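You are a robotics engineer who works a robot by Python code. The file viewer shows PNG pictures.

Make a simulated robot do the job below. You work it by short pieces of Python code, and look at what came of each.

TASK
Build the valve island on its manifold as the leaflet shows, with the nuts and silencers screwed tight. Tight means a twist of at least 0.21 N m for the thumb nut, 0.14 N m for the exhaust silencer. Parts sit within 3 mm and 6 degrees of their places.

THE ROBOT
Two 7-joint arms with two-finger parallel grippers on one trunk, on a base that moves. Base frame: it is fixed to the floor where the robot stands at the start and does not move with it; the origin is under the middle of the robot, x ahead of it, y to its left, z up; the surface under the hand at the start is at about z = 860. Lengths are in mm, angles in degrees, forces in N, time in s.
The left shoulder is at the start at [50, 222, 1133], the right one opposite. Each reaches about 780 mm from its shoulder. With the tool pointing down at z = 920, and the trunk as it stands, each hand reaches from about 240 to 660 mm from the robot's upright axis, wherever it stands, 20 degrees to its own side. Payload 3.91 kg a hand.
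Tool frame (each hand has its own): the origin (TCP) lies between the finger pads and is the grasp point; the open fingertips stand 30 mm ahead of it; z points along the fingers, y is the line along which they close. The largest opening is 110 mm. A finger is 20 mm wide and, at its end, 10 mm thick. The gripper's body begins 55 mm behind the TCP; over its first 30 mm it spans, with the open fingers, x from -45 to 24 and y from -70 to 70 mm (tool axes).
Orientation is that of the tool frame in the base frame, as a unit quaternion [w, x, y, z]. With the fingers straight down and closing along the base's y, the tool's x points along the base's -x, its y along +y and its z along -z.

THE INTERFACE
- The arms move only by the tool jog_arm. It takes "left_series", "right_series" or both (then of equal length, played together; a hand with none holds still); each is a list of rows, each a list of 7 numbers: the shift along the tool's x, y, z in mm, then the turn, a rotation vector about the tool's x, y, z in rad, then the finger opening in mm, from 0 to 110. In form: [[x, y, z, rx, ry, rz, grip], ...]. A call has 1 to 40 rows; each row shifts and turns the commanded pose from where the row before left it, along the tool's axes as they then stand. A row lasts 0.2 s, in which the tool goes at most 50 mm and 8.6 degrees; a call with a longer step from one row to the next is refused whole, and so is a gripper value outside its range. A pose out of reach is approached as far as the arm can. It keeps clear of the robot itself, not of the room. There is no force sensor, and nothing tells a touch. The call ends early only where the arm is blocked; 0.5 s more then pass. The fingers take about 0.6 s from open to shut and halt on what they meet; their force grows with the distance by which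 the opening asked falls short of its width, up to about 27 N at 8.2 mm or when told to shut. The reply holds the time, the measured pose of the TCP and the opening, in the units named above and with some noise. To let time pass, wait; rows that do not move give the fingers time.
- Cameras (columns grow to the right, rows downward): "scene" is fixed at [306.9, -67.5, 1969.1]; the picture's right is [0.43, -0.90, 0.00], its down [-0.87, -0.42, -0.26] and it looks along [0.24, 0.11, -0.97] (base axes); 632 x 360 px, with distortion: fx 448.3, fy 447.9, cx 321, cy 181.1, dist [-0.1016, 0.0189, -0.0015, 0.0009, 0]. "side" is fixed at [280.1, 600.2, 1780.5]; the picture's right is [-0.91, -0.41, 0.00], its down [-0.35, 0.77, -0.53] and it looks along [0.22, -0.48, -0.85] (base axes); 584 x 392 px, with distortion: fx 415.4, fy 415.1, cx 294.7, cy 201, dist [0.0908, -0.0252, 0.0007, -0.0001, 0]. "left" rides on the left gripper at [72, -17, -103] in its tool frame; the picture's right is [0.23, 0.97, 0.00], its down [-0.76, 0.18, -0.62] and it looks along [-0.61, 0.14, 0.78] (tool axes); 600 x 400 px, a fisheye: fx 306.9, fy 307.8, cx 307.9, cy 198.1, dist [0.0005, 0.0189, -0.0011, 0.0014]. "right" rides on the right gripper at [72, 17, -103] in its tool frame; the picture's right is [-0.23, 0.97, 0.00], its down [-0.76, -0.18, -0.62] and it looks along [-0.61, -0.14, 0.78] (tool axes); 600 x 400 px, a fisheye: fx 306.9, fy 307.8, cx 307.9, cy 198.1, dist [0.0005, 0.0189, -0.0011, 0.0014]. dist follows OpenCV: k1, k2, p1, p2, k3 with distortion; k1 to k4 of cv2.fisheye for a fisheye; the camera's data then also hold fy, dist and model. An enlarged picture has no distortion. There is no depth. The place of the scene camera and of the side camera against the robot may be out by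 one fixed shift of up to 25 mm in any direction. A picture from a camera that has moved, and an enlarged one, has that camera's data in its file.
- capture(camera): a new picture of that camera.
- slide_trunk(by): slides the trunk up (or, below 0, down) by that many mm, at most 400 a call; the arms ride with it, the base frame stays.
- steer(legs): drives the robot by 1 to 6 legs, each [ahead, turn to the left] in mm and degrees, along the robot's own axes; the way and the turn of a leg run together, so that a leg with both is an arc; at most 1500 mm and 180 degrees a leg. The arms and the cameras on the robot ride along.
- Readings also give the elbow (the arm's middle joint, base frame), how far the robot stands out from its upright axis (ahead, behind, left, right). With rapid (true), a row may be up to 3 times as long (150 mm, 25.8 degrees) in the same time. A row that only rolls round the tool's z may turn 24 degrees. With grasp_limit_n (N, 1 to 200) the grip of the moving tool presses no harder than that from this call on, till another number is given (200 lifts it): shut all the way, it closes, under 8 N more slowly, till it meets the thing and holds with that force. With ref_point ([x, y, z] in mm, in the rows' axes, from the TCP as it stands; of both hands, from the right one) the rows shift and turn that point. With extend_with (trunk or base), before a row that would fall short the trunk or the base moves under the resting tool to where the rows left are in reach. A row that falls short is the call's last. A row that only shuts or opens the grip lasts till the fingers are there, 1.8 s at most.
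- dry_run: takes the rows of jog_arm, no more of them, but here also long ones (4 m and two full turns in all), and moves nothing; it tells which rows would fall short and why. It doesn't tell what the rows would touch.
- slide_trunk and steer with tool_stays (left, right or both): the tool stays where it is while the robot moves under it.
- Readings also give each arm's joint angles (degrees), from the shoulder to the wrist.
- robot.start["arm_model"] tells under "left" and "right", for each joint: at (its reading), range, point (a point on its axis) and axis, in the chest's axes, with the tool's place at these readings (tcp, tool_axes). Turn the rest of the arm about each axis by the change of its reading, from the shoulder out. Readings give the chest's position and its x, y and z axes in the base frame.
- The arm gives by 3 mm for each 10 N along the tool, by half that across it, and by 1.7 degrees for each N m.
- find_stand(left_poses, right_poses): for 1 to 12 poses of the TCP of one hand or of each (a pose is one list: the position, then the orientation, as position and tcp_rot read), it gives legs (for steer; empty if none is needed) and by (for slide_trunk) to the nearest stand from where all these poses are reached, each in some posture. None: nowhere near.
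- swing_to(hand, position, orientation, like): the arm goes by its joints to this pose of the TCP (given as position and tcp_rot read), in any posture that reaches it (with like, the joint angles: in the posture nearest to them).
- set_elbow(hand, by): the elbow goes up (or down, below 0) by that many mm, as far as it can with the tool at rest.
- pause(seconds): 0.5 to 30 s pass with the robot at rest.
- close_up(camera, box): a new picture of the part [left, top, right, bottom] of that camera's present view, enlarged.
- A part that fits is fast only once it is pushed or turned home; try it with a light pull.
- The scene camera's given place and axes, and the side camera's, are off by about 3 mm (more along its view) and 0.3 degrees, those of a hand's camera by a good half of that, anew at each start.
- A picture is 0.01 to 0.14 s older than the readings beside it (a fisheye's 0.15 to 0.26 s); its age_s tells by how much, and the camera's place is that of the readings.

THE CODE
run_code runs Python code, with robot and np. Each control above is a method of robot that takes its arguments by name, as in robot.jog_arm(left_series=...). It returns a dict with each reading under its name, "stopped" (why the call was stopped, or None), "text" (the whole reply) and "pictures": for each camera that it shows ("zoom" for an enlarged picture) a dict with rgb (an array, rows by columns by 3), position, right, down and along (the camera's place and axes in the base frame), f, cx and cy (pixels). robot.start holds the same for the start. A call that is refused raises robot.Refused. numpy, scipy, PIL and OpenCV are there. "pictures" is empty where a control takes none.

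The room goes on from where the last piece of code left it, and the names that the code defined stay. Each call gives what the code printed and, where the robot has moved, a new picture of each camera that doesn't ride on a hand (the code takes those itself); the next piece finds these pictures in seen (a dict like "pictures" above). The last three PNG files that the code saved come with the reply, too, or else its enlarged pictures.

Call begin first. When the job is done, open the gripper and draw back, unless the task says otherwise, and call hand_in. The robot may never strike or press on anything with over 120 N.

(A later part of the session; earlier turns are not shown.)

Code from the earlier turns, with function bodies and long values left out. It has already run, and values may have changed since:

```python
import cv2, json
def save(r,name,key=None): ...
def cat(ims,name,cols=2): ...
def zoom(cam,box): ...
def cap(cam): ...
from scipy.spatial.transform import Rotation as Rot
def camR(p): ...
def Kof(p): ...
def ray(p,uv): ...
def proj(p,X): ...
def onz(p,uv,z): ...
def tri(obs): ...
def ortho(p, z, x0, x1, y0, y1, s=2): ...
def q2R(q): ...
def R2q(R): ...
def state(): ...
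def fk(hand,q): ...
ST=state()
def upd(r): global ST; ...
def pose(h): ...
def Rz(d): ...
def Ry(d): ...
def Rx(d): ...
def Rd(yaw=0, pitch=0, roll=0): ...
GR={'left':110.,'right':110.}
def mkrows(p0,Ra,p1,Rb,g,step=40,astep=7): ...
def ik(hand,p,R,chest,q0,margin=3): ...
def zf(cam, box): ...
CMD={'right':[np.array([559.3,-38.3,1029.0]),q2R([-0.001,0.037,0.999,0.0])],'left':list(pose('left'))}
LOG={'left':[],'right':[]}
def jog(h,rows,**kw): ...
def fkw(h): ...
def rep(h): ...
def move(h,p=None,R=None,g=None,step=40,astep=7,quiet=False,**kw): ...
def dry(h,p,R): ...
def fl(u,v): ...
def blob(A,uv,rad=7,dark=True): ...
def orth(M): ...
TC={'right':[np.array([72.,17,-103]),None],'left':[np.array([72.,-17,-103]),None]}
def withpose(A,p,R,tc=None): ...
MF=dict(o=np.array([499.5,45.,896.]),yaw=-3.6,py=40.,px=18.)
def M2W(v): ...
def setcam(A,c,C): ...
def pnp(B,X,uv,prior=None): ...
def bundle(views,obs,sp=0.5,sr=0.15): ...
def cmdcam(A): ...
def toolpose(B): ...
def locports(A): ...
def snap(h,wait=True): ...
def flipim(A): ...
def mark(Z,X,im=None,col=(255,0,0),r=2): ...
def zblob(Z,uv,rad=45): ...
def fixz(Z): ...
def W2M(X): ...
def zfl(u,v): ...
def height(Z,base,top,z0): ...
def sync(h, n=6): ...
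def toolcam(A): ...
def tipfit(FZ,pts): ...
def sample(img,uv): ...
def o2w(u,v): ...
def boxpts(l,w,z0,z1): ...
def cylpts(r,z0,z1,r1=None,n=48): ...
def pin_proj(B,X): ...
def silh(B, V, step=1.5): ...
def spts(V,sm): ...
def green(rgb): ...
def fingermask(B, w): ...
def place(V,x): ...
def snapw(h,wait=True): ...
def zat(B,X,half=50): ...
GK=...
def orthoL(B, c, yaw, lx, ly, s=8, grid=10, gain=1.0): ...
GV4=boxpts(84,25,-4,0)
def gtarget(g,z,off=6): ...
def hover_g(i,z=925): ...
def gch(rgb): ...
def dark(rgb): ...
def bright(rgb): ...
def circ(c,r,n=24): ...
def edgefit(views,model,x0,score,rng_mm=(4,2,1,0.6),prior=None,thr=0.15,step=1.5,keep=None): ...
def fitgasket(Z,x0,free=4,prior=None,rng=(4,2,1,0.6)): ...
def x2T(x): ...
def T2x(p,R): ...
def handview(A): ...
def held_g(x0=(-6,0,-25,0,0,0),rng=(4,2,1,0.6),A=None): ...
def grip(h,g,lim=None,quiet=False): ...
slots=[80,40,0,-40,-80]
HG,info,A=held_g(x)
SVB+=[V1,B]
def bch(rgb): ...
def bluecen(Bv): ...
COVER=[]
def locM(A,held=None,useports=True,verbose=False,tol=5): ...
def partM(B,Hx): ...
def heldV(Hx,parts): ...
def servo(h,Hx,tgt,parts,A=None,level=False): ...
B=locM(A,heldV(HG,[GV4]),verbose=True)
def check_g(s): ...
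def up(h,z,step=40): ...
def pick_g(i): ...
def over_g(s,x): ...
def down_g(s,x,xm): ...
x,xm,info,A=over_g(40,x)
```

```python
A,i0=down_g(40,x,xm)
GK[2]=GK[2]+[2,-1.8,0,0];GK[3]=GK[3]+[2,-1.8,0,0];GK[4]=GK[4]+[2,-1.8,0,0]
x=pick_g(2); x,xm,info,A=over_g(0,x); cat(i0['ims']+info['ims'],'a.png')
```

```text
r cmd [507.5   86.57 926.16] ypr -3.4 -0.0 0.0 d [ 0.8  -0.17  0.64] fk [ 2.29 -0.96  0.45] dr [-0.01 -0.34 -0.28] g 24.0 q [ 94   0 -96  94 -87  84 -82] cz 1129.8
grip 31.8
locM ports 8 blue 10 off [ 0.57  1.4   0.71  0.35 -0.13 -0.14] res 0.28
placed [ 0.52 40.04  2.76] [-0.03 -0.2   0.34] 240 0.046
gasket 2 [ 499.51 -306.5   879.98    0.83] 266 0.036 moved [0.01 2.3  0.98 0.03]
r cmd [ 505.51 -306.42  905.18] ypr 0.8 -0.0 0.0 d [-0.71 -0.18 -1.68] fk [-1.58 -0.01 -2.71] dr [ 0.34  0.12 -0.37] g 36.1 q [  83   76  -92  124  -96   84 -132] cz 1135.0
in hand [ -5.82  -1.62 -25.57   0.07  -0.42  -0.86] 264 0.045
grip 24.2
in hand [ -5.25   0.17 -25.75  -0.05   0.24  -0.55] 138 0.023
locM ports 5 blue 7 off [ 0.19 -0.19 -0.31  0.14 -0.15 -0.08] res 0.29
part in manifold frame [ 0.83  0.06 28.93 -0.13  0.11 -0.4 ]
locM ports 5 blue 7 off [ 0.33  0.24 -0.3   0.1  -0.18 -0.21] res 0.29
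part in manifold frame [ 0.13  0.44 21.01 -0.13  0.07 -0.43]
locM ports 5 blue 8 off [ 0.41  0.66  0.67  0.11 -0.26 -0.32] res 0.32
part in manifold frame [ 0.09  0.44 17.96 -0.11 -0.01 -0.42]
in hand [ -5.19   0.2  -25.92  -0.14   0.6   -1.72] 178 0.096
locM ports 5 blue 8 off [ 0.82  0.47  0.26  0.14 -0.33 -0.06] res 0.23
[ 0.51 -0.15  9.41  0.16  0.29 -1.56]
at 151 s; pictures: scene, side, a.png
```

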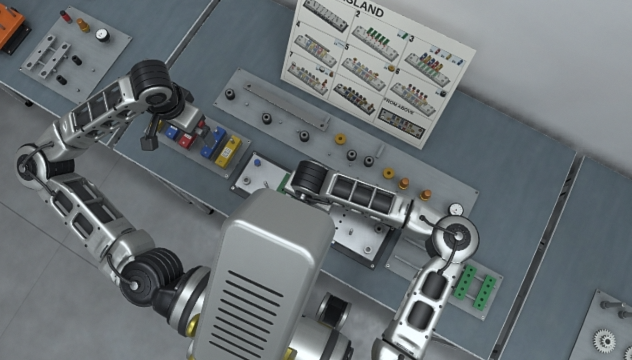

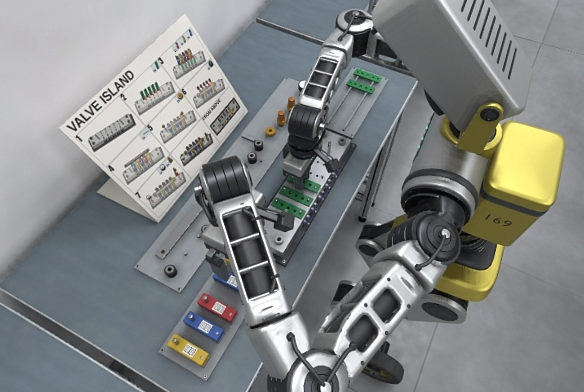

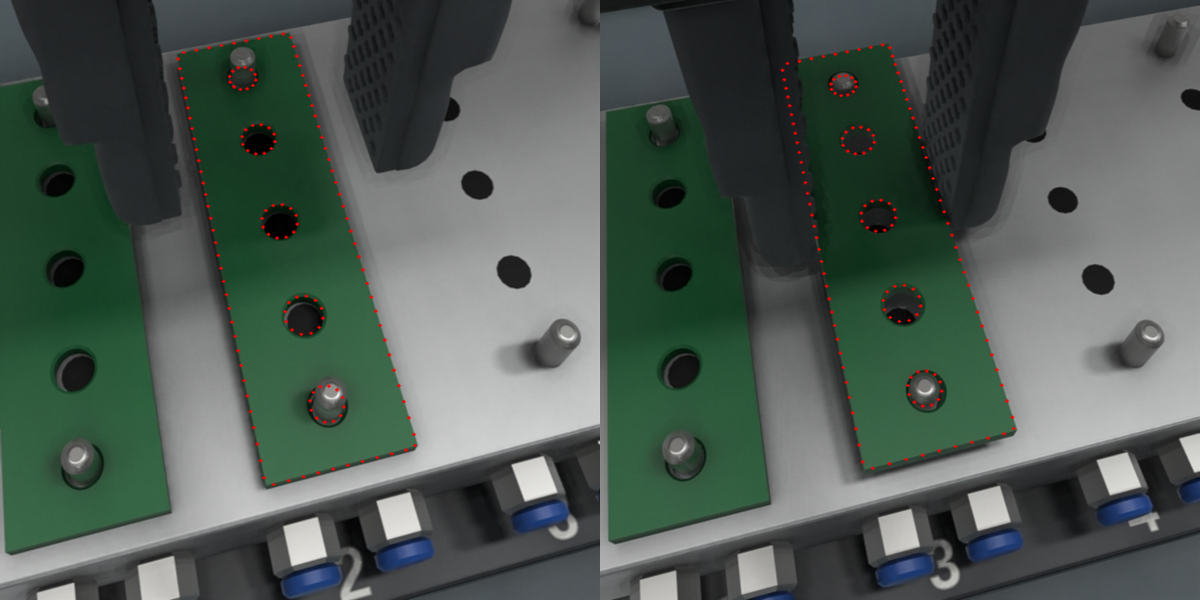

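```python
A,i0=down_g(0,x,xm)
x=pick_g(3); x,xm,info,A=over_g(-40,x); cat(i0['ims']+info['ims'],'a.png')
```

```text
r cmd [505.17  46.11 926.97] ypr -3.2 -0.0 0.0 d [ 2.23 -0.21 -0.77] fk [ 1.21 -0.   -0.42] dr [-0.01 -0.34 -0.09] g 24.2 q [ 89   8 -93 102 -92  87 -82] cz 1135.6
grip 31.3
locM ports 5 blue 8 off [-0.03  1.23 -0.5   0.45 -0.13 -0.05] res 0.22
placed [0.28 0.   3.02] [ 0.16 -0.19  0.17] 249 0.037
gasket 3 [ 495.28 -362.74  879.94   -3.34] 266 0.04 moved [-1.02  0.06  0.94  0.06]
r cmd [ 501.27 -363.09  905.14] ypr -3.3 -0.0 0.0 d [-1.57 -0.21 -2.94] fk [-0.77 -0.22 -3.32] dr [ 0.23 -0.01 -0.45] g 36.3 q [  79   85  -86  121  -95   84 -140] cz 1131.4
in hand [ -6.     0.59 -23.87   0.08  -0.17  -0.52] 250 0.041
grip 24.4
in hand [ -5.34   0.24 -23.84   0.2   -0.66   0.79] 139 0.052
locM ports 2 blue 4 off [ 0.6   2.08 -1.12 -0.    0.    0.03] res 0.25
part in manifold frame [  1.13 -37.65  30.04   0.23  -0.65   0.78]
locM ports 2 blue 5 off [ 0.35  1.73 -1.04  0.04 -0.06 -0.29] res 0.29
part in manifold frame [ -0.2  -40.31  21.08  -0.32  -0.71   0.84]
locM ports 2 blue 4 off [ 0.97  1.97 -0.93  0.03 -0.06 -0.14] res 0.23
part in manifold frame [  0.61 -39.75  17.11   0.16  -0.71   0.82]
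in hand [ -5.29   0.17 -24.52  -0.06   0.33  -0.53] 161 0.048
locM ports 2 blue 5 off [ 1.38  1.92 -1.51  0.02 -0.03  0.01] res 0.27
[  0.44 -40.1    8.74  -0.11   0.3   -0.51]
at 172 s; pictures: scene, side, a.png
```

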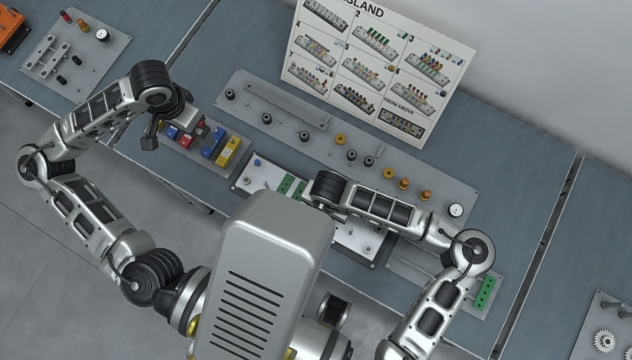

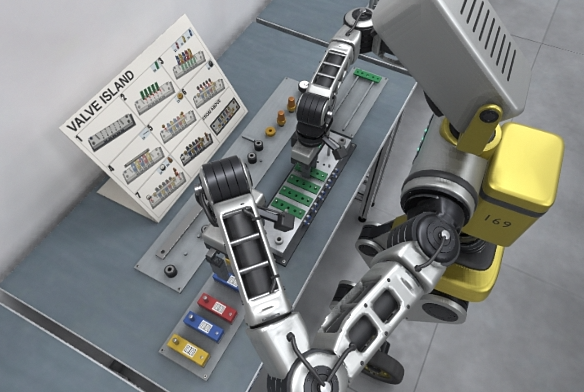

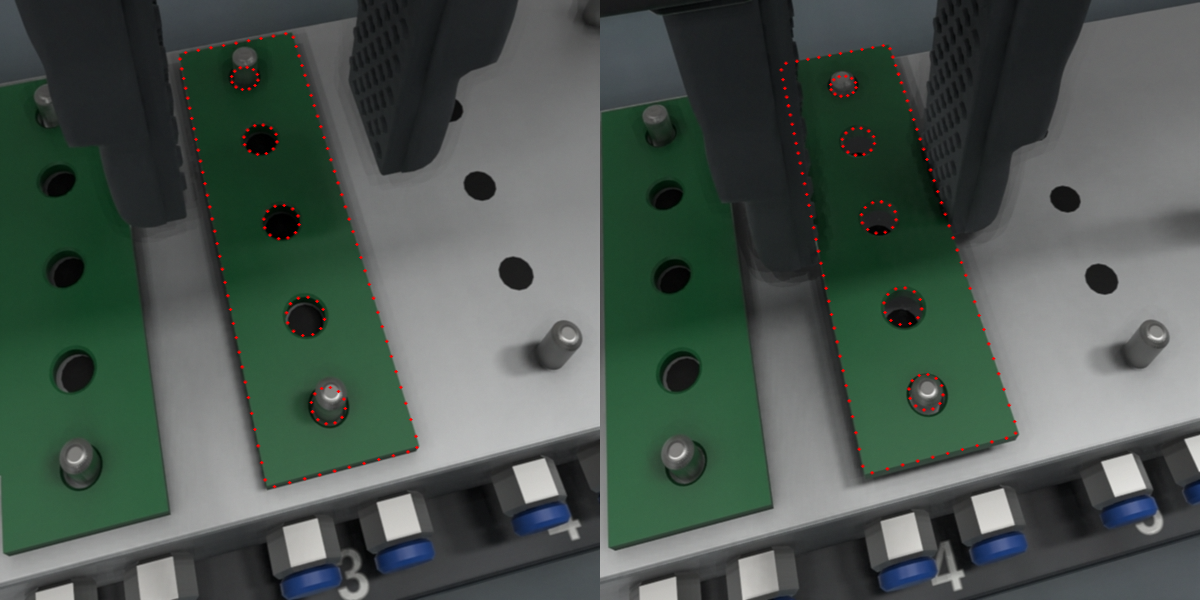

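```python
A,i0=down_g(-40,x,xm)
def bblob(A,uv,rad=8):
    g=A['rgb'].astype(float).mean(2); u,v=uv
    for it in range(3):
        iu,iv=int(round(u)),int(round(v))
        if iu-rad<0 or iv-rad<0 or iu+rad>=g.shape[1] or iv+rad>=g.shape[0]: return None
        w=g[iv-rad:iv+rad+1,iu-rad:iu+rad+1]; yy,xx=np.mgrid[-rad:rad+1,-rad:rad+1]; rr=np.hypot(xx,yy)
        bg=np.median(w[(rr>rad-1.5)&(rr<=rad+.5)]); mx=w[rr<=rad].max()
        if mx-bg<35: return None
        m=np.clip((w-bg)/(mx-bg)-0.25,0,0.25)*(rr<=rad)
        if m.sum()==0: return None
        u=iu+(m*xx).sum()/m.sum(); v=iv+(m*yy).sum()/m.sum()
    return np.array([u,v])
SC=[]
for seeds in ([(0,(441,317)),(1,(499,275)),(2,(365,332)),(3,(467,331)),(4,(432,246))],[(1,(53,368)),(5,(66,261))]):
    o_=[(SVB[n],bblob(SVB[n],fl(*u),7)) for n,u in seeds]; o_=[a for a in o_ if a[1] is not None]
    P,res=tri(o_); print(W2M(P),res); SC.append(W2M(P))
for seeds in ([(0,(412,283)),(1,(482,240)),(2,(322,293)),(3,(449,303)),(5,(501,342))],[(0,(382,216)),(2,(302,226)),(3,(421,249)),(5,(499,275)),(4,(350,181))],[(1,(57,318)),(3,(43,371)),(8,(142,348))]):
    P,res=tri([(SVB[n],fl(*u)) for n,u in seeds]); print('socket',W2M(P),res)
cat(i0['ims']+[flipim(A)],'a.png')
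```

```text
r cmd [502.26   4.82 927.32] ypr -3.7 -0.0 0.0 d [ 1.64  0.58 -0.92] fk [ 2.95  0.06 -1.12] dr [ 0.23  0.11 -0.  ] g 23.9 q [ 86  16 -89 109 -94  91 -83] cz 1132.5
grip 31.1
locM ports 2 blue 4 off [ 1.    1.96 -0.67 -0.01 -0.03  0.05] res 0.31
placed [  0.28 -40.12   2.68] [-0.15 -0.15  0.  ] 229 0.043
[ -52.54 -197.52  -26.84] [0.5  1.69 0.62 0.26 0.44]
[-50.19 206.04 -36.53] [0.01 0.01]
socket [ -27.19 -167.58    8.5 ] [1.31 1.32 1.34 0.05 1.29]
socket [  27.32 -166.89   10.43] [1.46 0.53 2.65 1.55 1.53]
socket [-22.72 168.06   7.54] [0.5  0.61 0.39]
at 174 s; pictures: scene, side, a.png
```

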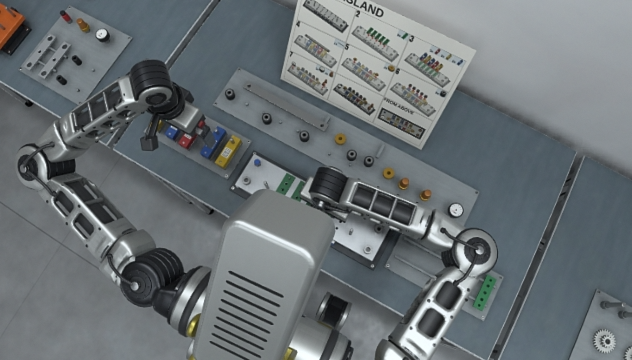

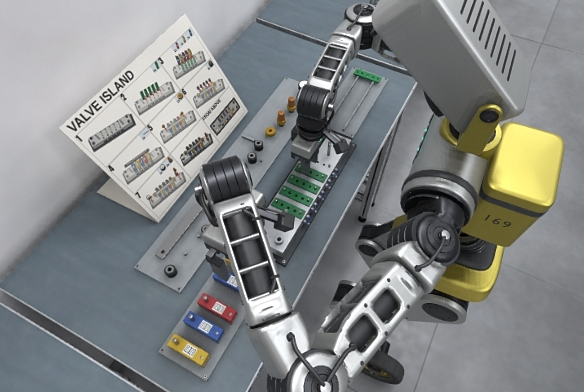

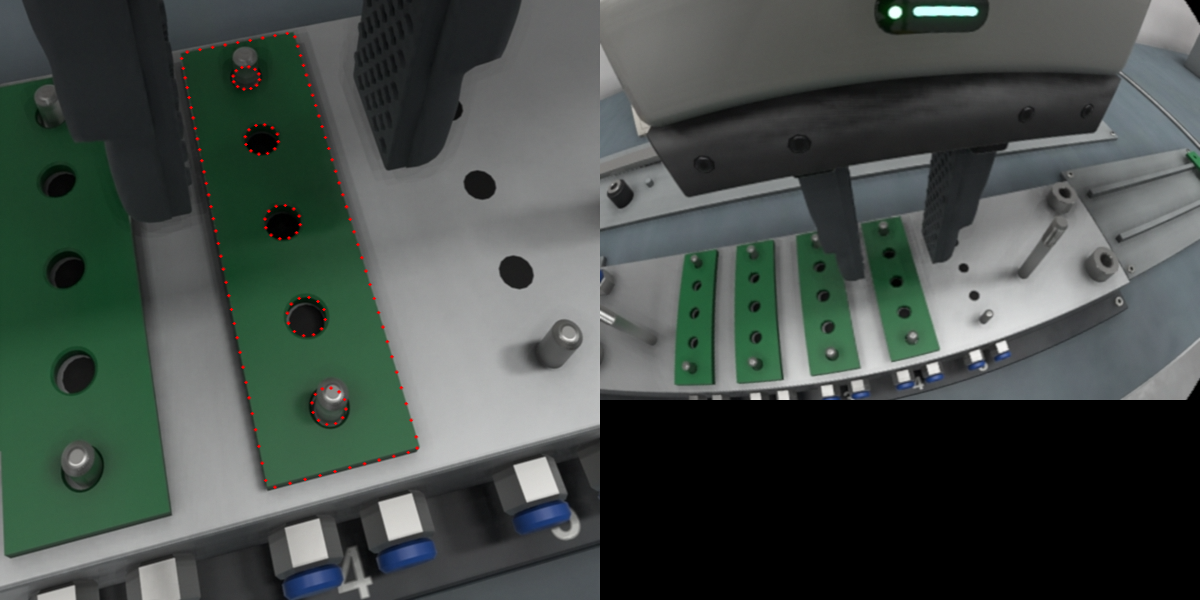

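```python
def locE(A,bodies,scores,held=None,B0=None,verbose=True,rng=(3,1.5,0.8),keep=None,Z=None):
    # bodies in manifold frame; refine camera pose by their outlines
    B=B0 if B0 is not None else cmdcam(A); p0,Rr=toolpose(B)
    def T(x): return Rot.from_rotvec(np.radians(x[3:])).as_matrix()
    Wb=[M2W(V) for V in bodies]
    def model(x): return [(V-p0-x[:3])@T(x)+p0 for V in Wb]   # world as seen if the tool is really shifted by x
    hm=np.zeros((400,600),np.uint8)
    if held is not None:
        for V in held: cv2.fillConvexPoly(hm,cv2.convexHull(np.round(proj(handview(A),V)).astype(np.int32)),1)
        hm=cv2.dilate(hm,np.ones((9,9),np.uint8))
    def kp(bi,P,x,Bv):
        uv=proj(B,P); return np.nan_to_num(sample(hm.astype(np.float32),uv[:,None,:])[:,0],nan=1)<0.01
    x,info=edgefit([B],model,np.zeros(6),scores,rng,prior=[2,2,2,.1,.1,.1],keep=kp,step=3)
    if verbose: print('locE',x,info['n'],round(info['med'],3))
    Bn=withpose(A,p0+x[:3],T(x)@Rr); Bn['info']=info; return Bn
PG=[GV4+[0.4,s,2.9] for s in (80,40,0,-40)]
Bn=locE(A,PG,gch); B1=locM(A,verbose=True)
_locM=locM
def locM2(A,held=None,verbose=False):
    return locE(A,PG,gch,held,B0=None,verbose=verbose)
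x=pick_g(4)
move('right',M2W([-x[0],-80,108]),Rd(MF['yaw']),quiet=True); move('right',M2W([-x[0],-80,55]),step=25)
HG,info,A=held_g(x); Bn=locE(A,PG,gch,heldV(HG,[GV4])); B1=_locM(A,heldV(HG,[GV4]),verbose=True); print(partM(Bn,HG),partM(B1,HG))
cat(Bn['info']['ims']+info['ims'],'a.png')
```

```text
locE [ 0.87  1.53 -1.31  0.12 -0.13  0.01] 260 0.118
locM ports 2 blue 4 off [ 1.    1.96 -0.67 -0.01 -0.03  0.05] res 0.31
gasket 4 [ 492.72 -414.03  880.52   -3.36] 262 0.041 moved [-0.28  0.07  1.52  0.04]
r cmd [ 498.71 -414.38  905.72] ypr -3.4 -0.0 0.0 d [-0.71  0.48 -2.12] fk [-0.53 -0.13 -2.03] dr [ 0.11 -0.12 -0.31] g 36.1 q [  76   90  -84  115  -93   82 -151] cz 1134.1
in hand [ -6.34   0.11 -24.43   0.06  -0.13  -0.49] 258 0.047
grip 24.1
r cmd [501.77 -32.92 952.08] ypr -3.6 -0.0 0.0 d [ 1.93 -0.38 -0.98] fk [ 1.08 -0.37 -1.21] dr [ 0.11 -0.   -0.07] g 24.3 q [ 88  23 -87 115 -91  93 -84] cz 1134.9
in hand [ -5.95   0.28 -24.12   0.21  -0.61   0.49] 150 0.064
locE [ 0.68  0.03 -0.69 -0.05 -0.16 -0.07] 280 0.216
locM ports 0 blue 2 off [ 0.84  0.45 -0.38  0.01 -0.01 -0.01] res 0.14
[  1.13 -79.66  30.17   0.14  -0.77   0.46] [  1.21 -79.22  30.5    0.2   -0.62   0.5 ]
at 188 s; pictures: scene, side, a.png
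```

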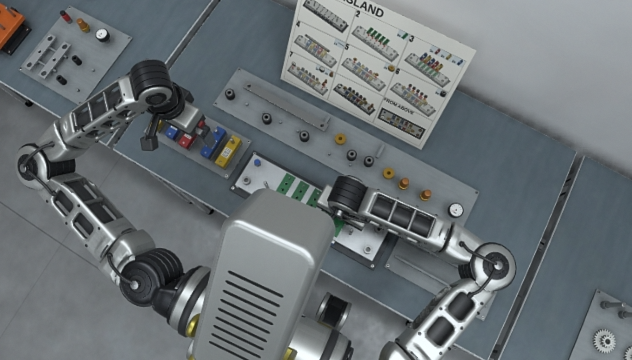

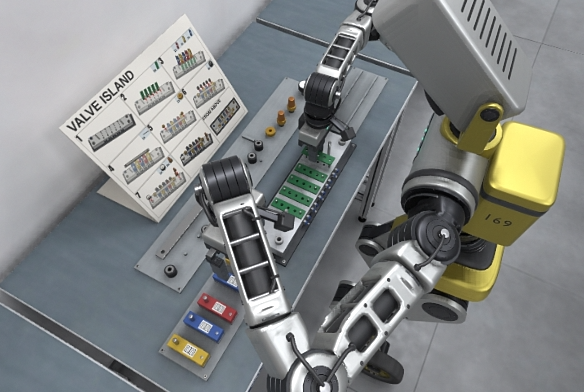

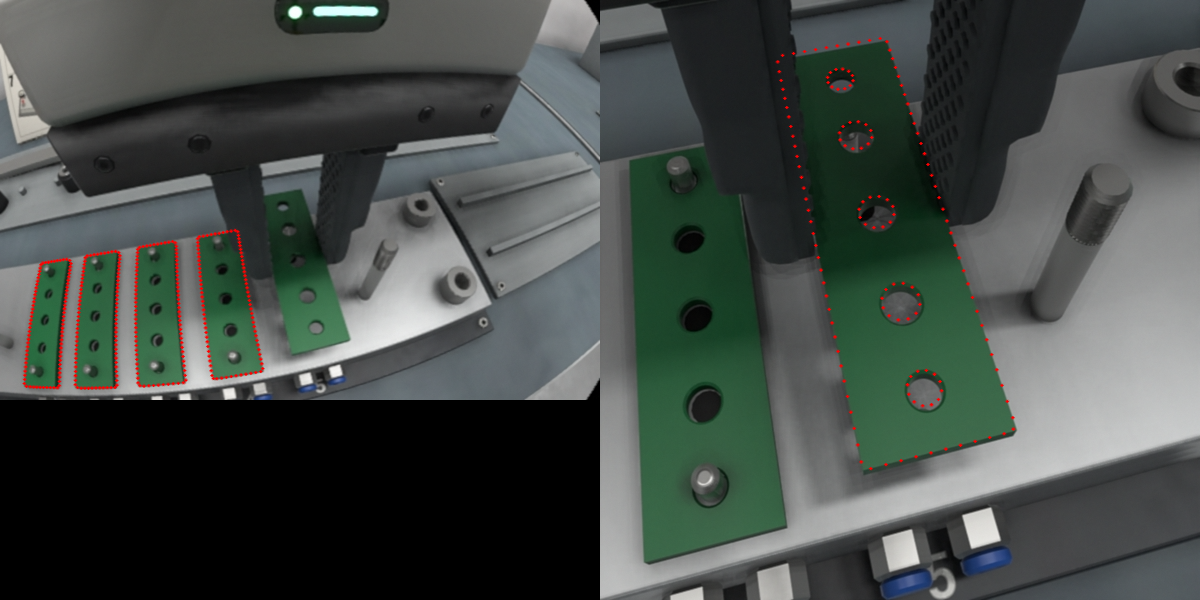

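```python
locM=lambda A,held=None,verbose=False,**k: locE(A,PG,gch,held,verbose=verbose)
servo('right',HG,[0,-80,21,0],[GV4],A); servo('right',HG,[0,-80,17,0],[GV4]); servo('right',HG,[0,-80,10,0],[GV4])
x,info,A=held_g(HG); B=locM(A,heldV(HG,[GV4]),verbose=True); xm=partM(B,x); print(xm)
cat([flipim(A)]+info['ims'],'a.png')
```

```text
locE [ 0.68  0.03 -0.69 -0.05 -0.16 -0.07] 280 0.216
part in manifold frame [  1.13 -79.66  30.17   0.14  -0.77   0.46]
locE [ 0.5  -0.41 -0.26 -0.02 -0.17  0.05] 279 0.248
part in manifold frame [ -0.14 -80.45  21.44   0.12  -0.78   0.48]
locE [ 0.26 -0.29 -1.01  0.   -0.11 -0.28] 279 0.253
part in manifold frame [ -0.28 -79.86  16.25  -0.33  -0.72   0.51]
in hand [ -5.78   0.14 -24.93  -0.04   1.22  -1.02] 181 0.094
locE [ 0.62 -0.62 -1.7  -0.03 -0.19 -0.13] 267 0.297
[  0.6  -80.46   8.49  -0.1    1.03  -1.03]
at 191 s; pictures: scene, side, a.png
```

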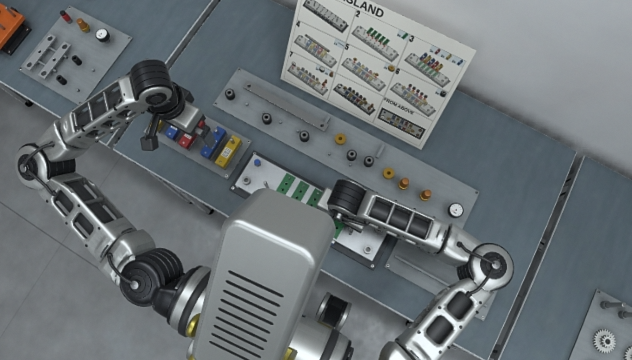

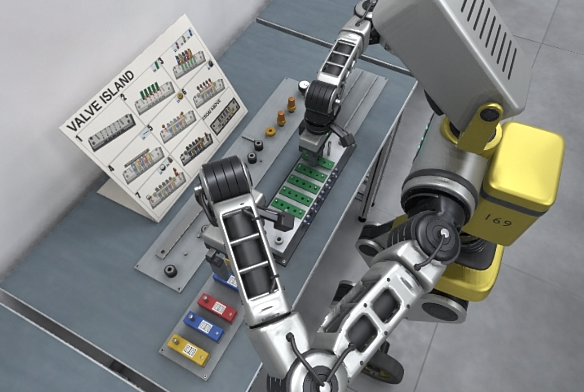

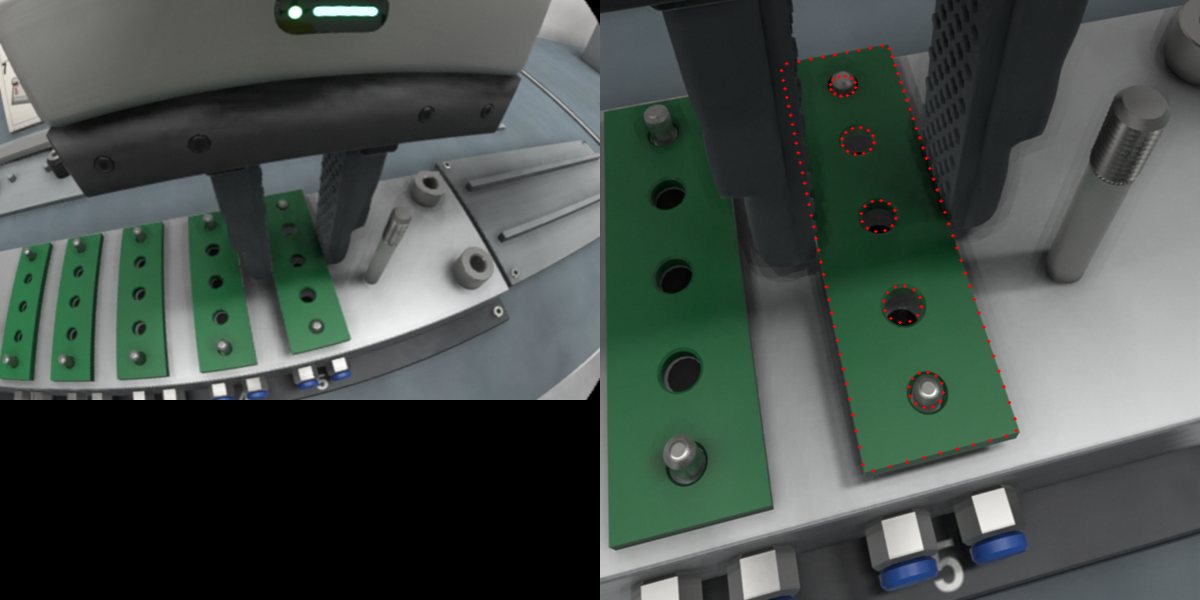

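```python
A,i0=down_g(-80,x,xm)
PG=[GV4+[0.4,s,2.9] for s in slots]
up('right',1020); move('right',[520,-330,1050],Rd(-4),g=60)
CMD['left']=list(pose('left')); GR['left']=110
move('left',[490,150,1030],Rd(-4)); move('left',[480,80,1005],Rd(-4)); sync('left',8)
LV=[]
for P,yw in [([480,80,1000],-4),([470,20,1000],-4),([470,140,1000],-4),([500,50,1030],-4),([480,70,1000],25),([480,40,1000],-30),([460,50,1000],-4)]:
    move('left',np.array(P)+[0,0,3],Rd(yw),quiet=True); move('left',P); LV.append(snapw('left'))
ims=[]
for A in LV:
    Bn=locE(A,PG,gch,rng=(6,3,1.5,.8)); ims+=Bn['info']['ims']
cat(ims[:6],'a.png')
```

```text
r cmd [501.06 -32.9  927.94] ypr -3.5 -0.0 0.0 d [ 0.94 -0.9  -0.54] fk [ 0.75 -0.58 -1.91] dr [ 0.23 -0.12 -0.25] g 24.2 q [ 86  23 -89 115 -94  91 -84] cz 1134.9
grip 33.3
locE [-0.35 -0.09 -0.59 -0.19 -0.22 -0.17] 273 0.14
placed [  0.17 -80.55   2.98] [-0.18 -0.3  -0.11] 234 0.052
r cmd [ 520. -330. 1050.] ypr -4.0 -0.0 0.0 d [-1.1 -0.9 -4.7] fk [-1.01 -0.38 -4.69] dr [ 0.45 -0.13 -0.01] g 60.1 q [  90   75  -70  116  -80  108 -133] cz 1134.9
l cmd [ 490.  150. 1030.] ypr -4.0 -0.0 0.0 d [ 1.8 -0.4 -3.1] fk [ 2.44 -0.58 -2.66] dr [ 0.34 -0.13  0.1 ] g 110.3 q [104  47 -88 126 105 -94  76] cz 1137.4
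l cmd [ 480.   80. 1005.] ypr -4.0 -0.0 0.0 d [ 1.4 -2.2 -1.7] fk [ 2.14 -3.36 -1.67] dr [ 0.23 -0.01  0.1 ] g 110.3 q [101  32 -90 124 102 -90  87] cz 1137.4
sync left [ 0.26 -1.35 -1.65] [0.12 0.01 0.09]
l cmd [ 480.   80. 1000.] ypr -4.0 -0.0 0.0 d [-0.8 -0.4 -0.1] fk [1.18 0.07 0.61] dr [ 0.11 -0.    0.1 ] g 110.3 q [101  33 -90 124 101 -90  87] cz 1137.4
l cmd [ 470.   20. 1000.] ypr -4.0 -0.0 0.0 d [-1.  -0.7  1.7] fk [-0.29 -0.07  0.99] dr [ 0.11 -0.    0.1 ] g 110.3 q [102  20 -90 119 102 -89  94] cz 1136.5
l cmd [ 470.  140. 1000.] ypr -4.0 -0.0 0.0 d [-0.6  1.2 -0.2] fk [-0.14  0.77  0.04] dr [ 0.11 -0.    0.1 ] g 110.3 q [102  47 -90 132 102 -91  81] cz 1136.2
l cmd [ 500.   50. 1030.] ypr -4.0 -0.0 0.0 d [-1.3 -0.3  0.1] fk [-0.57  0.44 -0.26] dr [ 0.11 -0.    0.22] g 110.3 q [104  27 -88 116 105 -92  86] cz 1137.0
l cmd [ 480.   70. 1000.] ypr 25.0 -0.0 0.0 d [-0.7 -0.3  0.2] fk [-0.37  0.65  0.09] dr [ 0.14 -0.09 -0.29] g 110.3 q [103  31 -92 124 102 -88 117] cz 1137.0
l cmd [ 480.   40. 1000.] ypr -30.0 -0.0 0.0 d [-1.5  0.8  1.1] fk [-0.06  0.32  1.35] dr [0.25 0.05 0.2 ] g 110.3 q [101  25 -89 120 101 -90  65] cz 1136.2
l cmd [ 460.   50. 1000.] ypr -4.0 -0.0 0.0 d [0.  1.9 0.9] fk [0.21 1.54 0.95] dr [ 0.    0.   -0.13] g 110.3 q [102  27 -90 125 102 -88  94] cz 1136.2
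locE [-1.07  0.56  2.16  0.21 -0.22  0.39] 319 0.152
locE [-1.64  0.51  2.46  0.06 -0.25  0.33] 326 0.155
locE [-1.94  0.48  2.08  0.33 -0.11  0.37] 296 0.125
locE [-1.77  0.7   2.13  0.08 -0.21  0.36] 358 0.168
locE [-1.43  0.78  2.17  0.17 -0.3   0.05] 337 0.16
locE [-1.23  0.07  2.83  0.14 -0.21  0.5 ] 351 0.141
locE [-1.82  1.31  2.32  0.02 -0.35  0.21] 331 0.233
at 220 s; pictures: scene, side, a.png
```

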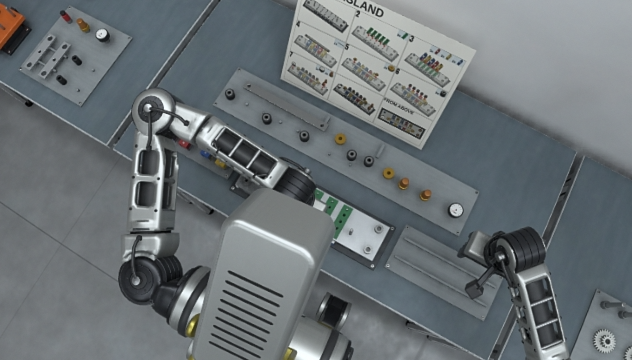

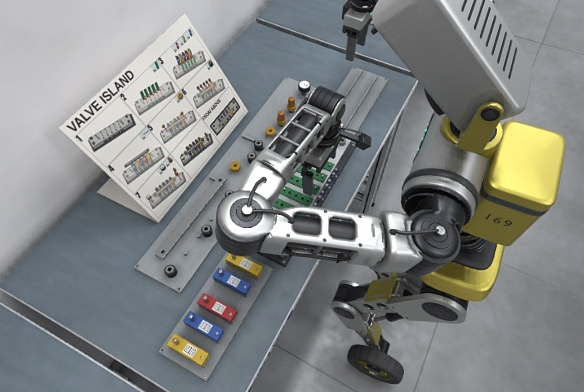

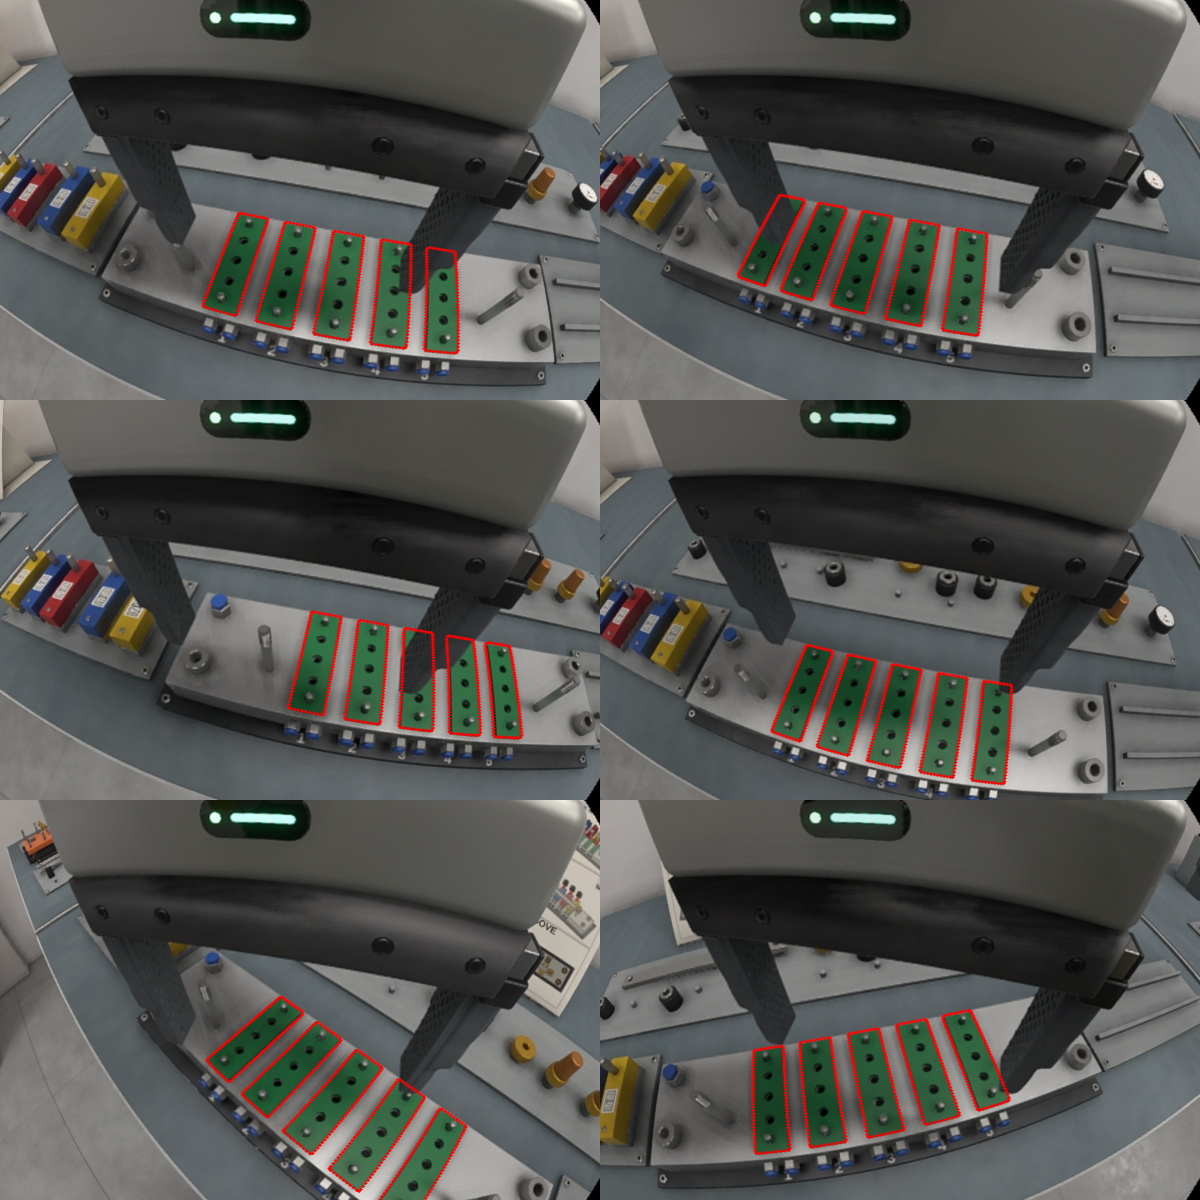

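```python
move('left',[480,-60,1010],Rd(-4)); rep('right')
FZL=[]
for g in (100,60,30,10):
    move('left',g=g,quiet=True); A=snap('left'); w=ST['left_grip_width']; T=toolcam(A); print(w)
    FZL.append((w,[zat(T,[0,s*w/2,22],50) for s in (1,-1)]))
ims=[]
for w,zz in FZL:
    for s,Z in zip((1,-1),zz): ims.append(cv2.convertScaleAbs(mark(Z,[[10,s*(w/2+1),29.1],[-10,s*(w/2+1),29.1]],r=1),alpha=1.5)[::-1,::-1])
cat(ims[:4],'a.png'); cat(ims[4:],'b.png')
```

```text
l cmd [ 480.  -60. 1010.] ypr -4.0 -0.0 0.0 d [-1.4  1.1  1. ] fk [0.34 0.64 0.74] dr [ 0.12  0.11 -0.01] g 110.3 q [103   5 -90 103 103 -89  94] cz 1136.8
r cmd [ 520. -330. 1050.] ypr -4.0 -0.0 0.0 d [-1.1  0.2 -4.1] fk [-0.63  0.26 -4.77] dr [ 0.45 -0.13 -0.01] g 60.1 q [  90   75  -70  117  -80  108 -132] cz 1136.8
100.0
60.1
30.1
9.9
at 225 s; pictures: scene, side, a.png, b.png
```

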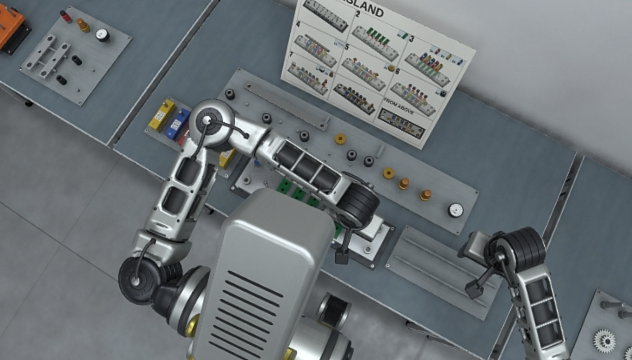

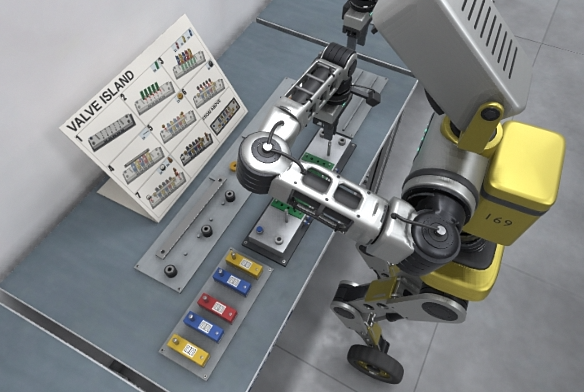

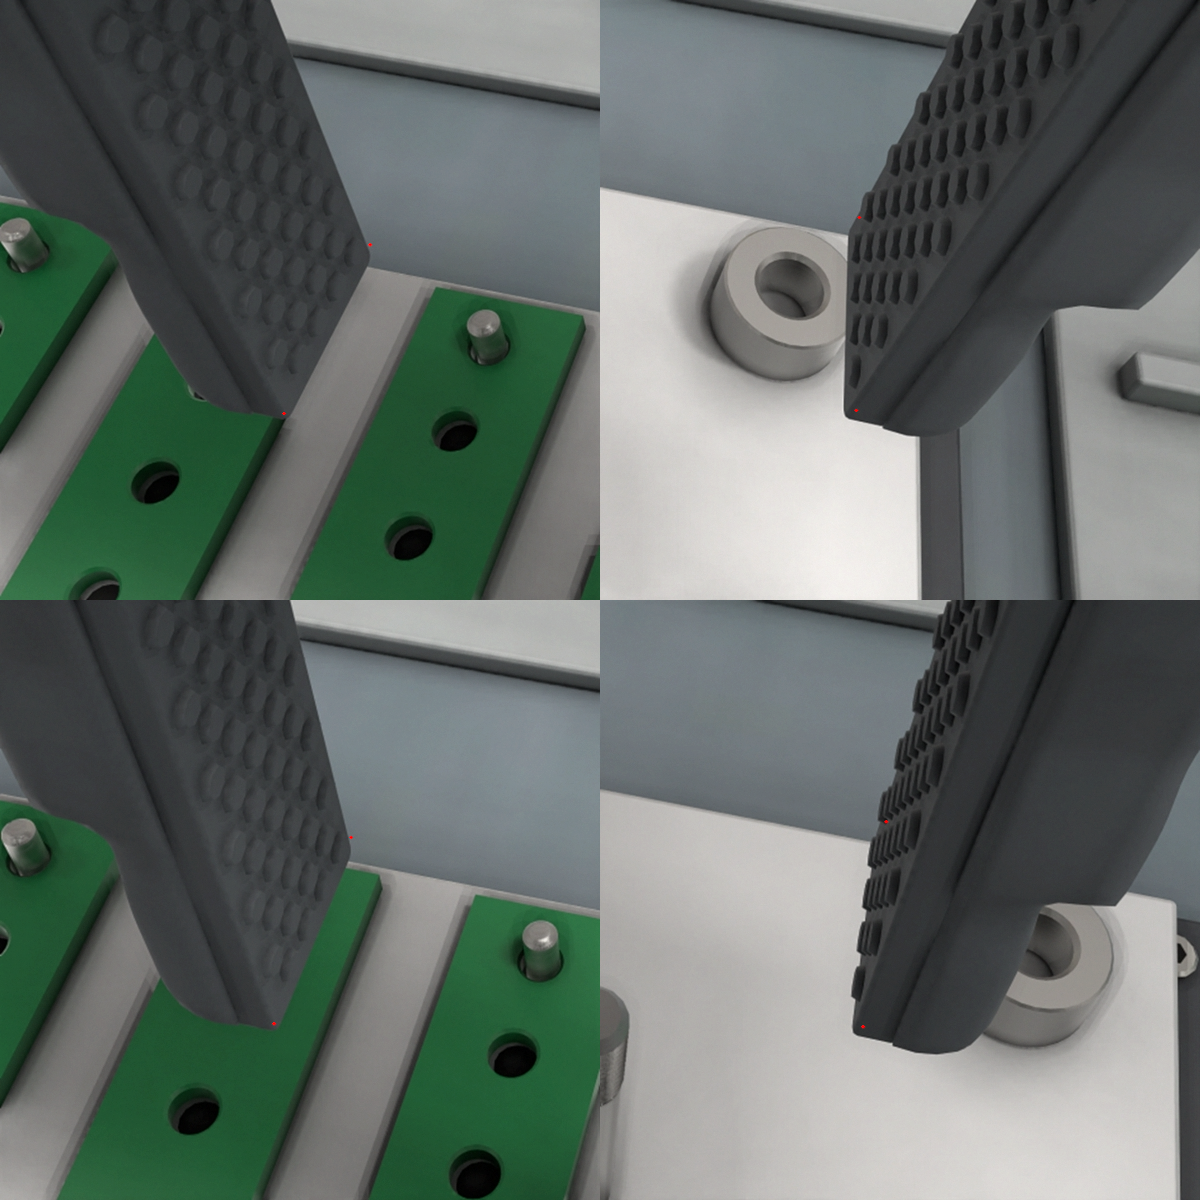

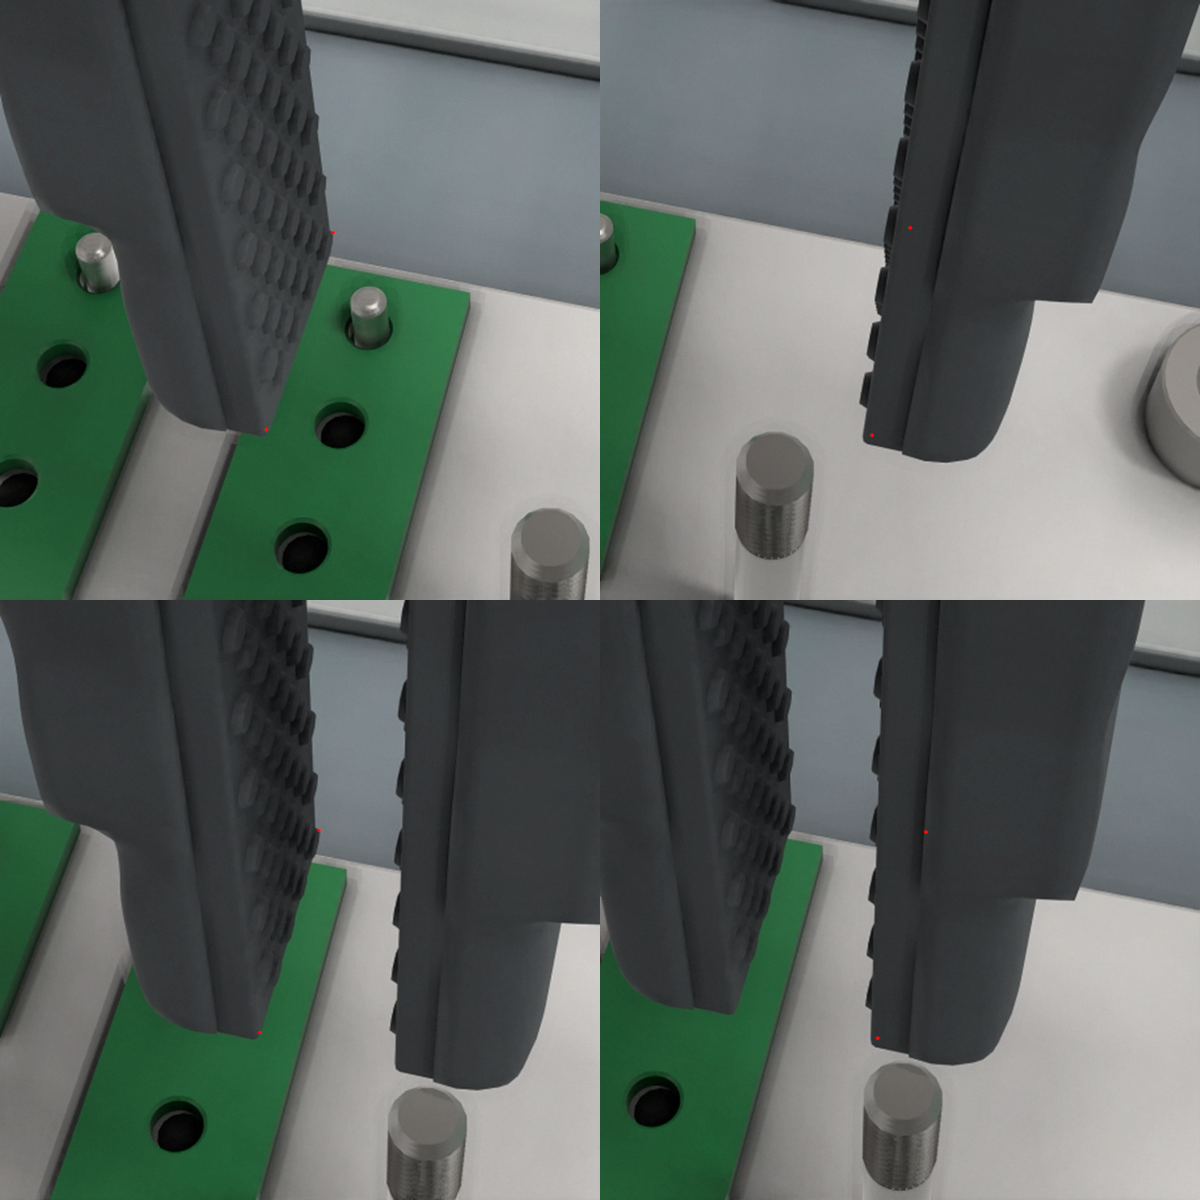

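```python
ptsL=[[(287,418),(845,417)],[(275,1029),(853,1034)],[(265,435),(864,442)],[(256,1038),(871,1046)]]
tipfit(FZL,ptsL)
```

```text
1 (array([ 9.59,  1.41, 31.05]), array([0.08, 0.02, 0.06, 0.09]))
-1 (array([ 9.99, -0.5 , 30.91]), array([0.06, 0.04, 0.07, 0.02]))
at 225 s; pictures: none, as the robot has not moved
```

```python
TC['left'][0]=TC['left'][0]+[0.25,-0.3,-1.85]
move('left',[490,150,1030],Rd(-4),g=100,quiet=True)
VV=[]
for P in ([500,290,1000],[490,380,990],[540,380,1000],[500,470,990]):
    move('left',np.array(P)+[0,0,3],quiet=True); move('left',P); VV.append(cmdcam(snapw('left')))
    if P[0]==490: Zs=[zat(VV[-1],X,70) for X in ([530,350,890],[535,415,890])]
cat([flipim(a) for a in VV],'a.png'); cat([flipim(z) for z in Zs],'b.png')
```

```text
l cmd [ 500.  290. 1000.] ypr -4.0 -0.0 0.0 d [-0.3  0.  -0.2] fk [ 0.01  0.86 -0.79] dr [-0.12 -0.11 -0.13] g 100.1 q [ 99  75 -88 126  98 -97  48] cz 1136.3
l cmd [490. 380. 990.] ypr -4.0 -0.0 0.0 d [1.5 0.3 0. ] fk [1.3  0.08 0.68] dr [-0.11  0.   -0.13] g 100.1 q [ 96  88 -87 121  95 -98  29] cz 1136.3
l cmd [ 540.  380. 1000.] ypr -4.0 -0.0 0.0 d [-0.1  0.7 -0.9] fk [ 0.01  0.54 -1.26] dr [-0.   -0.11 -0.01] g 100.1 q [ 96  79 -87 110  94 -98  27] cz 1140.2
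l cmd [500. 470. 990.] ypr -4.0 -0.0 0.0 d [1.5 0.5 0.8] fk [ 0.02  0.97 -0.57] dr [-0.12 -0.11 -0.13] g 100.1 q [ 95  92 -86 106  92 -99  10] cz 1132.0
at 236 s; pictures: scene, side, a.png, b.png
```

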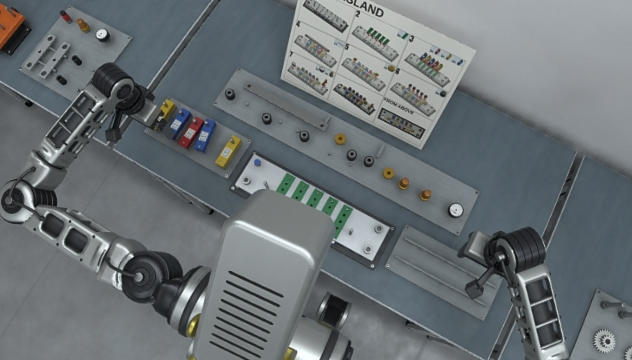

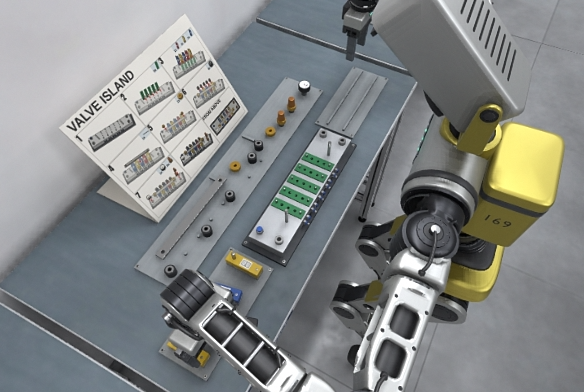

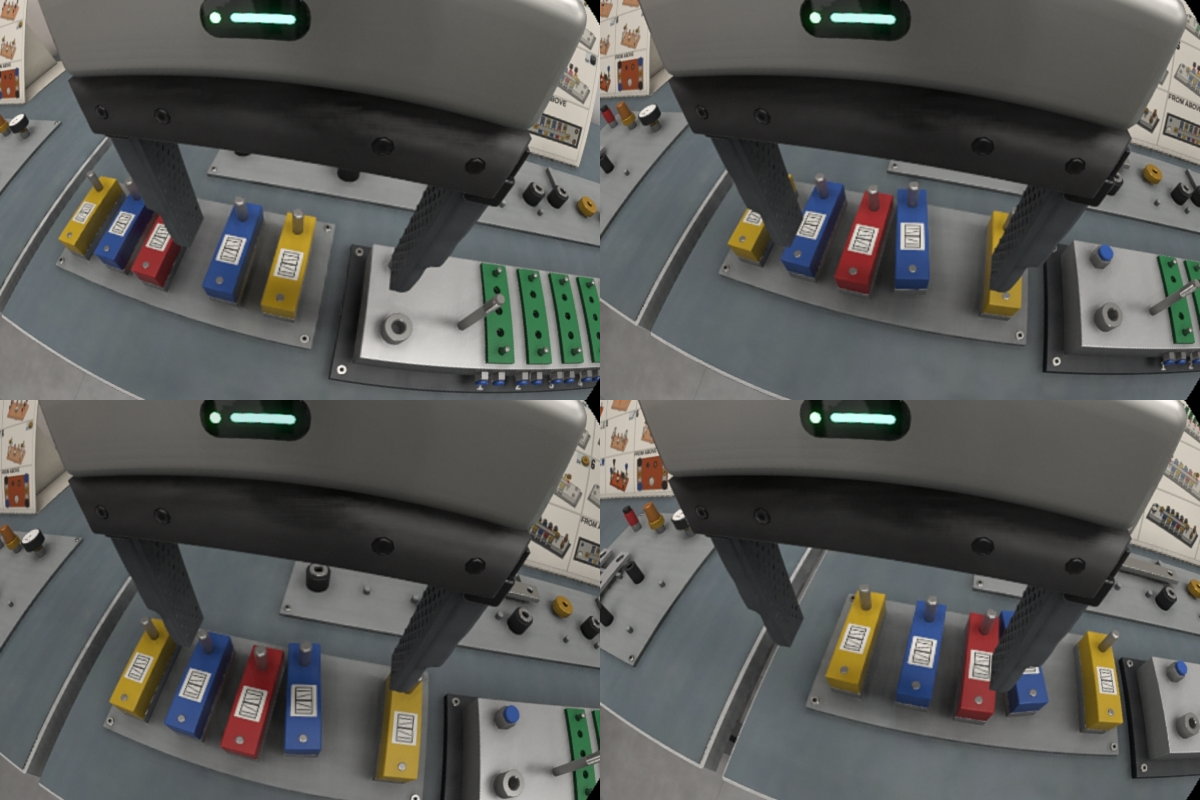

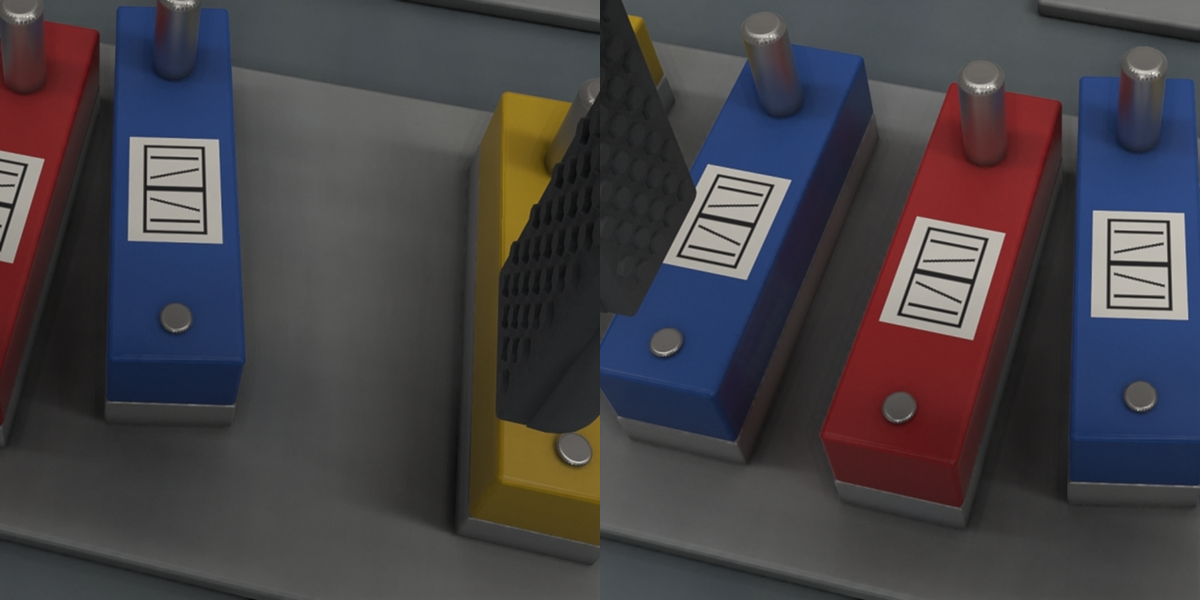

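```python
for n,a,b in [('Y0 stem',[(0,(298,212)),(3,(513,235))],0),('B2 stem',[(1,(221,177)),(2,(203,236)),(3,(333,199))],0),('R stem',[(1,(273,189)),(2,(262,250)),(3,(391,213))],0),('B1 stem',[(1,(313,185)),(2,(304,247))],0),('R btn',[(1,(252,270)),(2,(240,340)),(3,(374,294))],0),('B2 btn',[(1,(197,255)),(2,(181,318)),(3,(317,282))],0)]:
    print(n,tri([(VV[k],fl(*u)) for k,u in a]))
print([ (l['t'],l['pm'].tolist()) for l in LOG['left'][-9:]])
cat([ortho(VV[k],900,480,620,260,560,3) for k in (0,1,2,3)],'a.png')
```

```text
Y0 stem (array([562.95, 294.29, 916.3 ]), array([1.89, 1.89]))
B2 stem (array([570.9 , 449.25, 919.03]), array([0.55, 0.37, 0.67]))
R stem (array([567.52, 404.95, 916.36]), array([1.06, 0.83, 0.4 ]))
B1 stem (array([575.55, 375.76, 916.26]), array([0.04, 0.04]))
R btn (array([509.2 , 411.02, 892.39]), array([0.96, 1.88, 2.67]))
B2 btn (array([511.86, 453.78, 898.41]), array([2.05, 0.53, 1.61]))
[(226.9, [489.1, 150.2, 1028.3]), (228.3, [499.0, 290.5, 1001.9]), (228.9, [499.7, 290.0, 999.8]), (230.5, [489.6, 379.6, 993.7]), (231.0, [491.5, 380.3, 990.0]), (232.4, [540.3, 380.0, 1002.9]), (233.1, [539.9, 380.7, 999.1]), (234.6, [500.0, 470.1, 993.7]), (235.3, [501.5, 470.5, 990.8])]
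at 236 s; pictures: a.png
```

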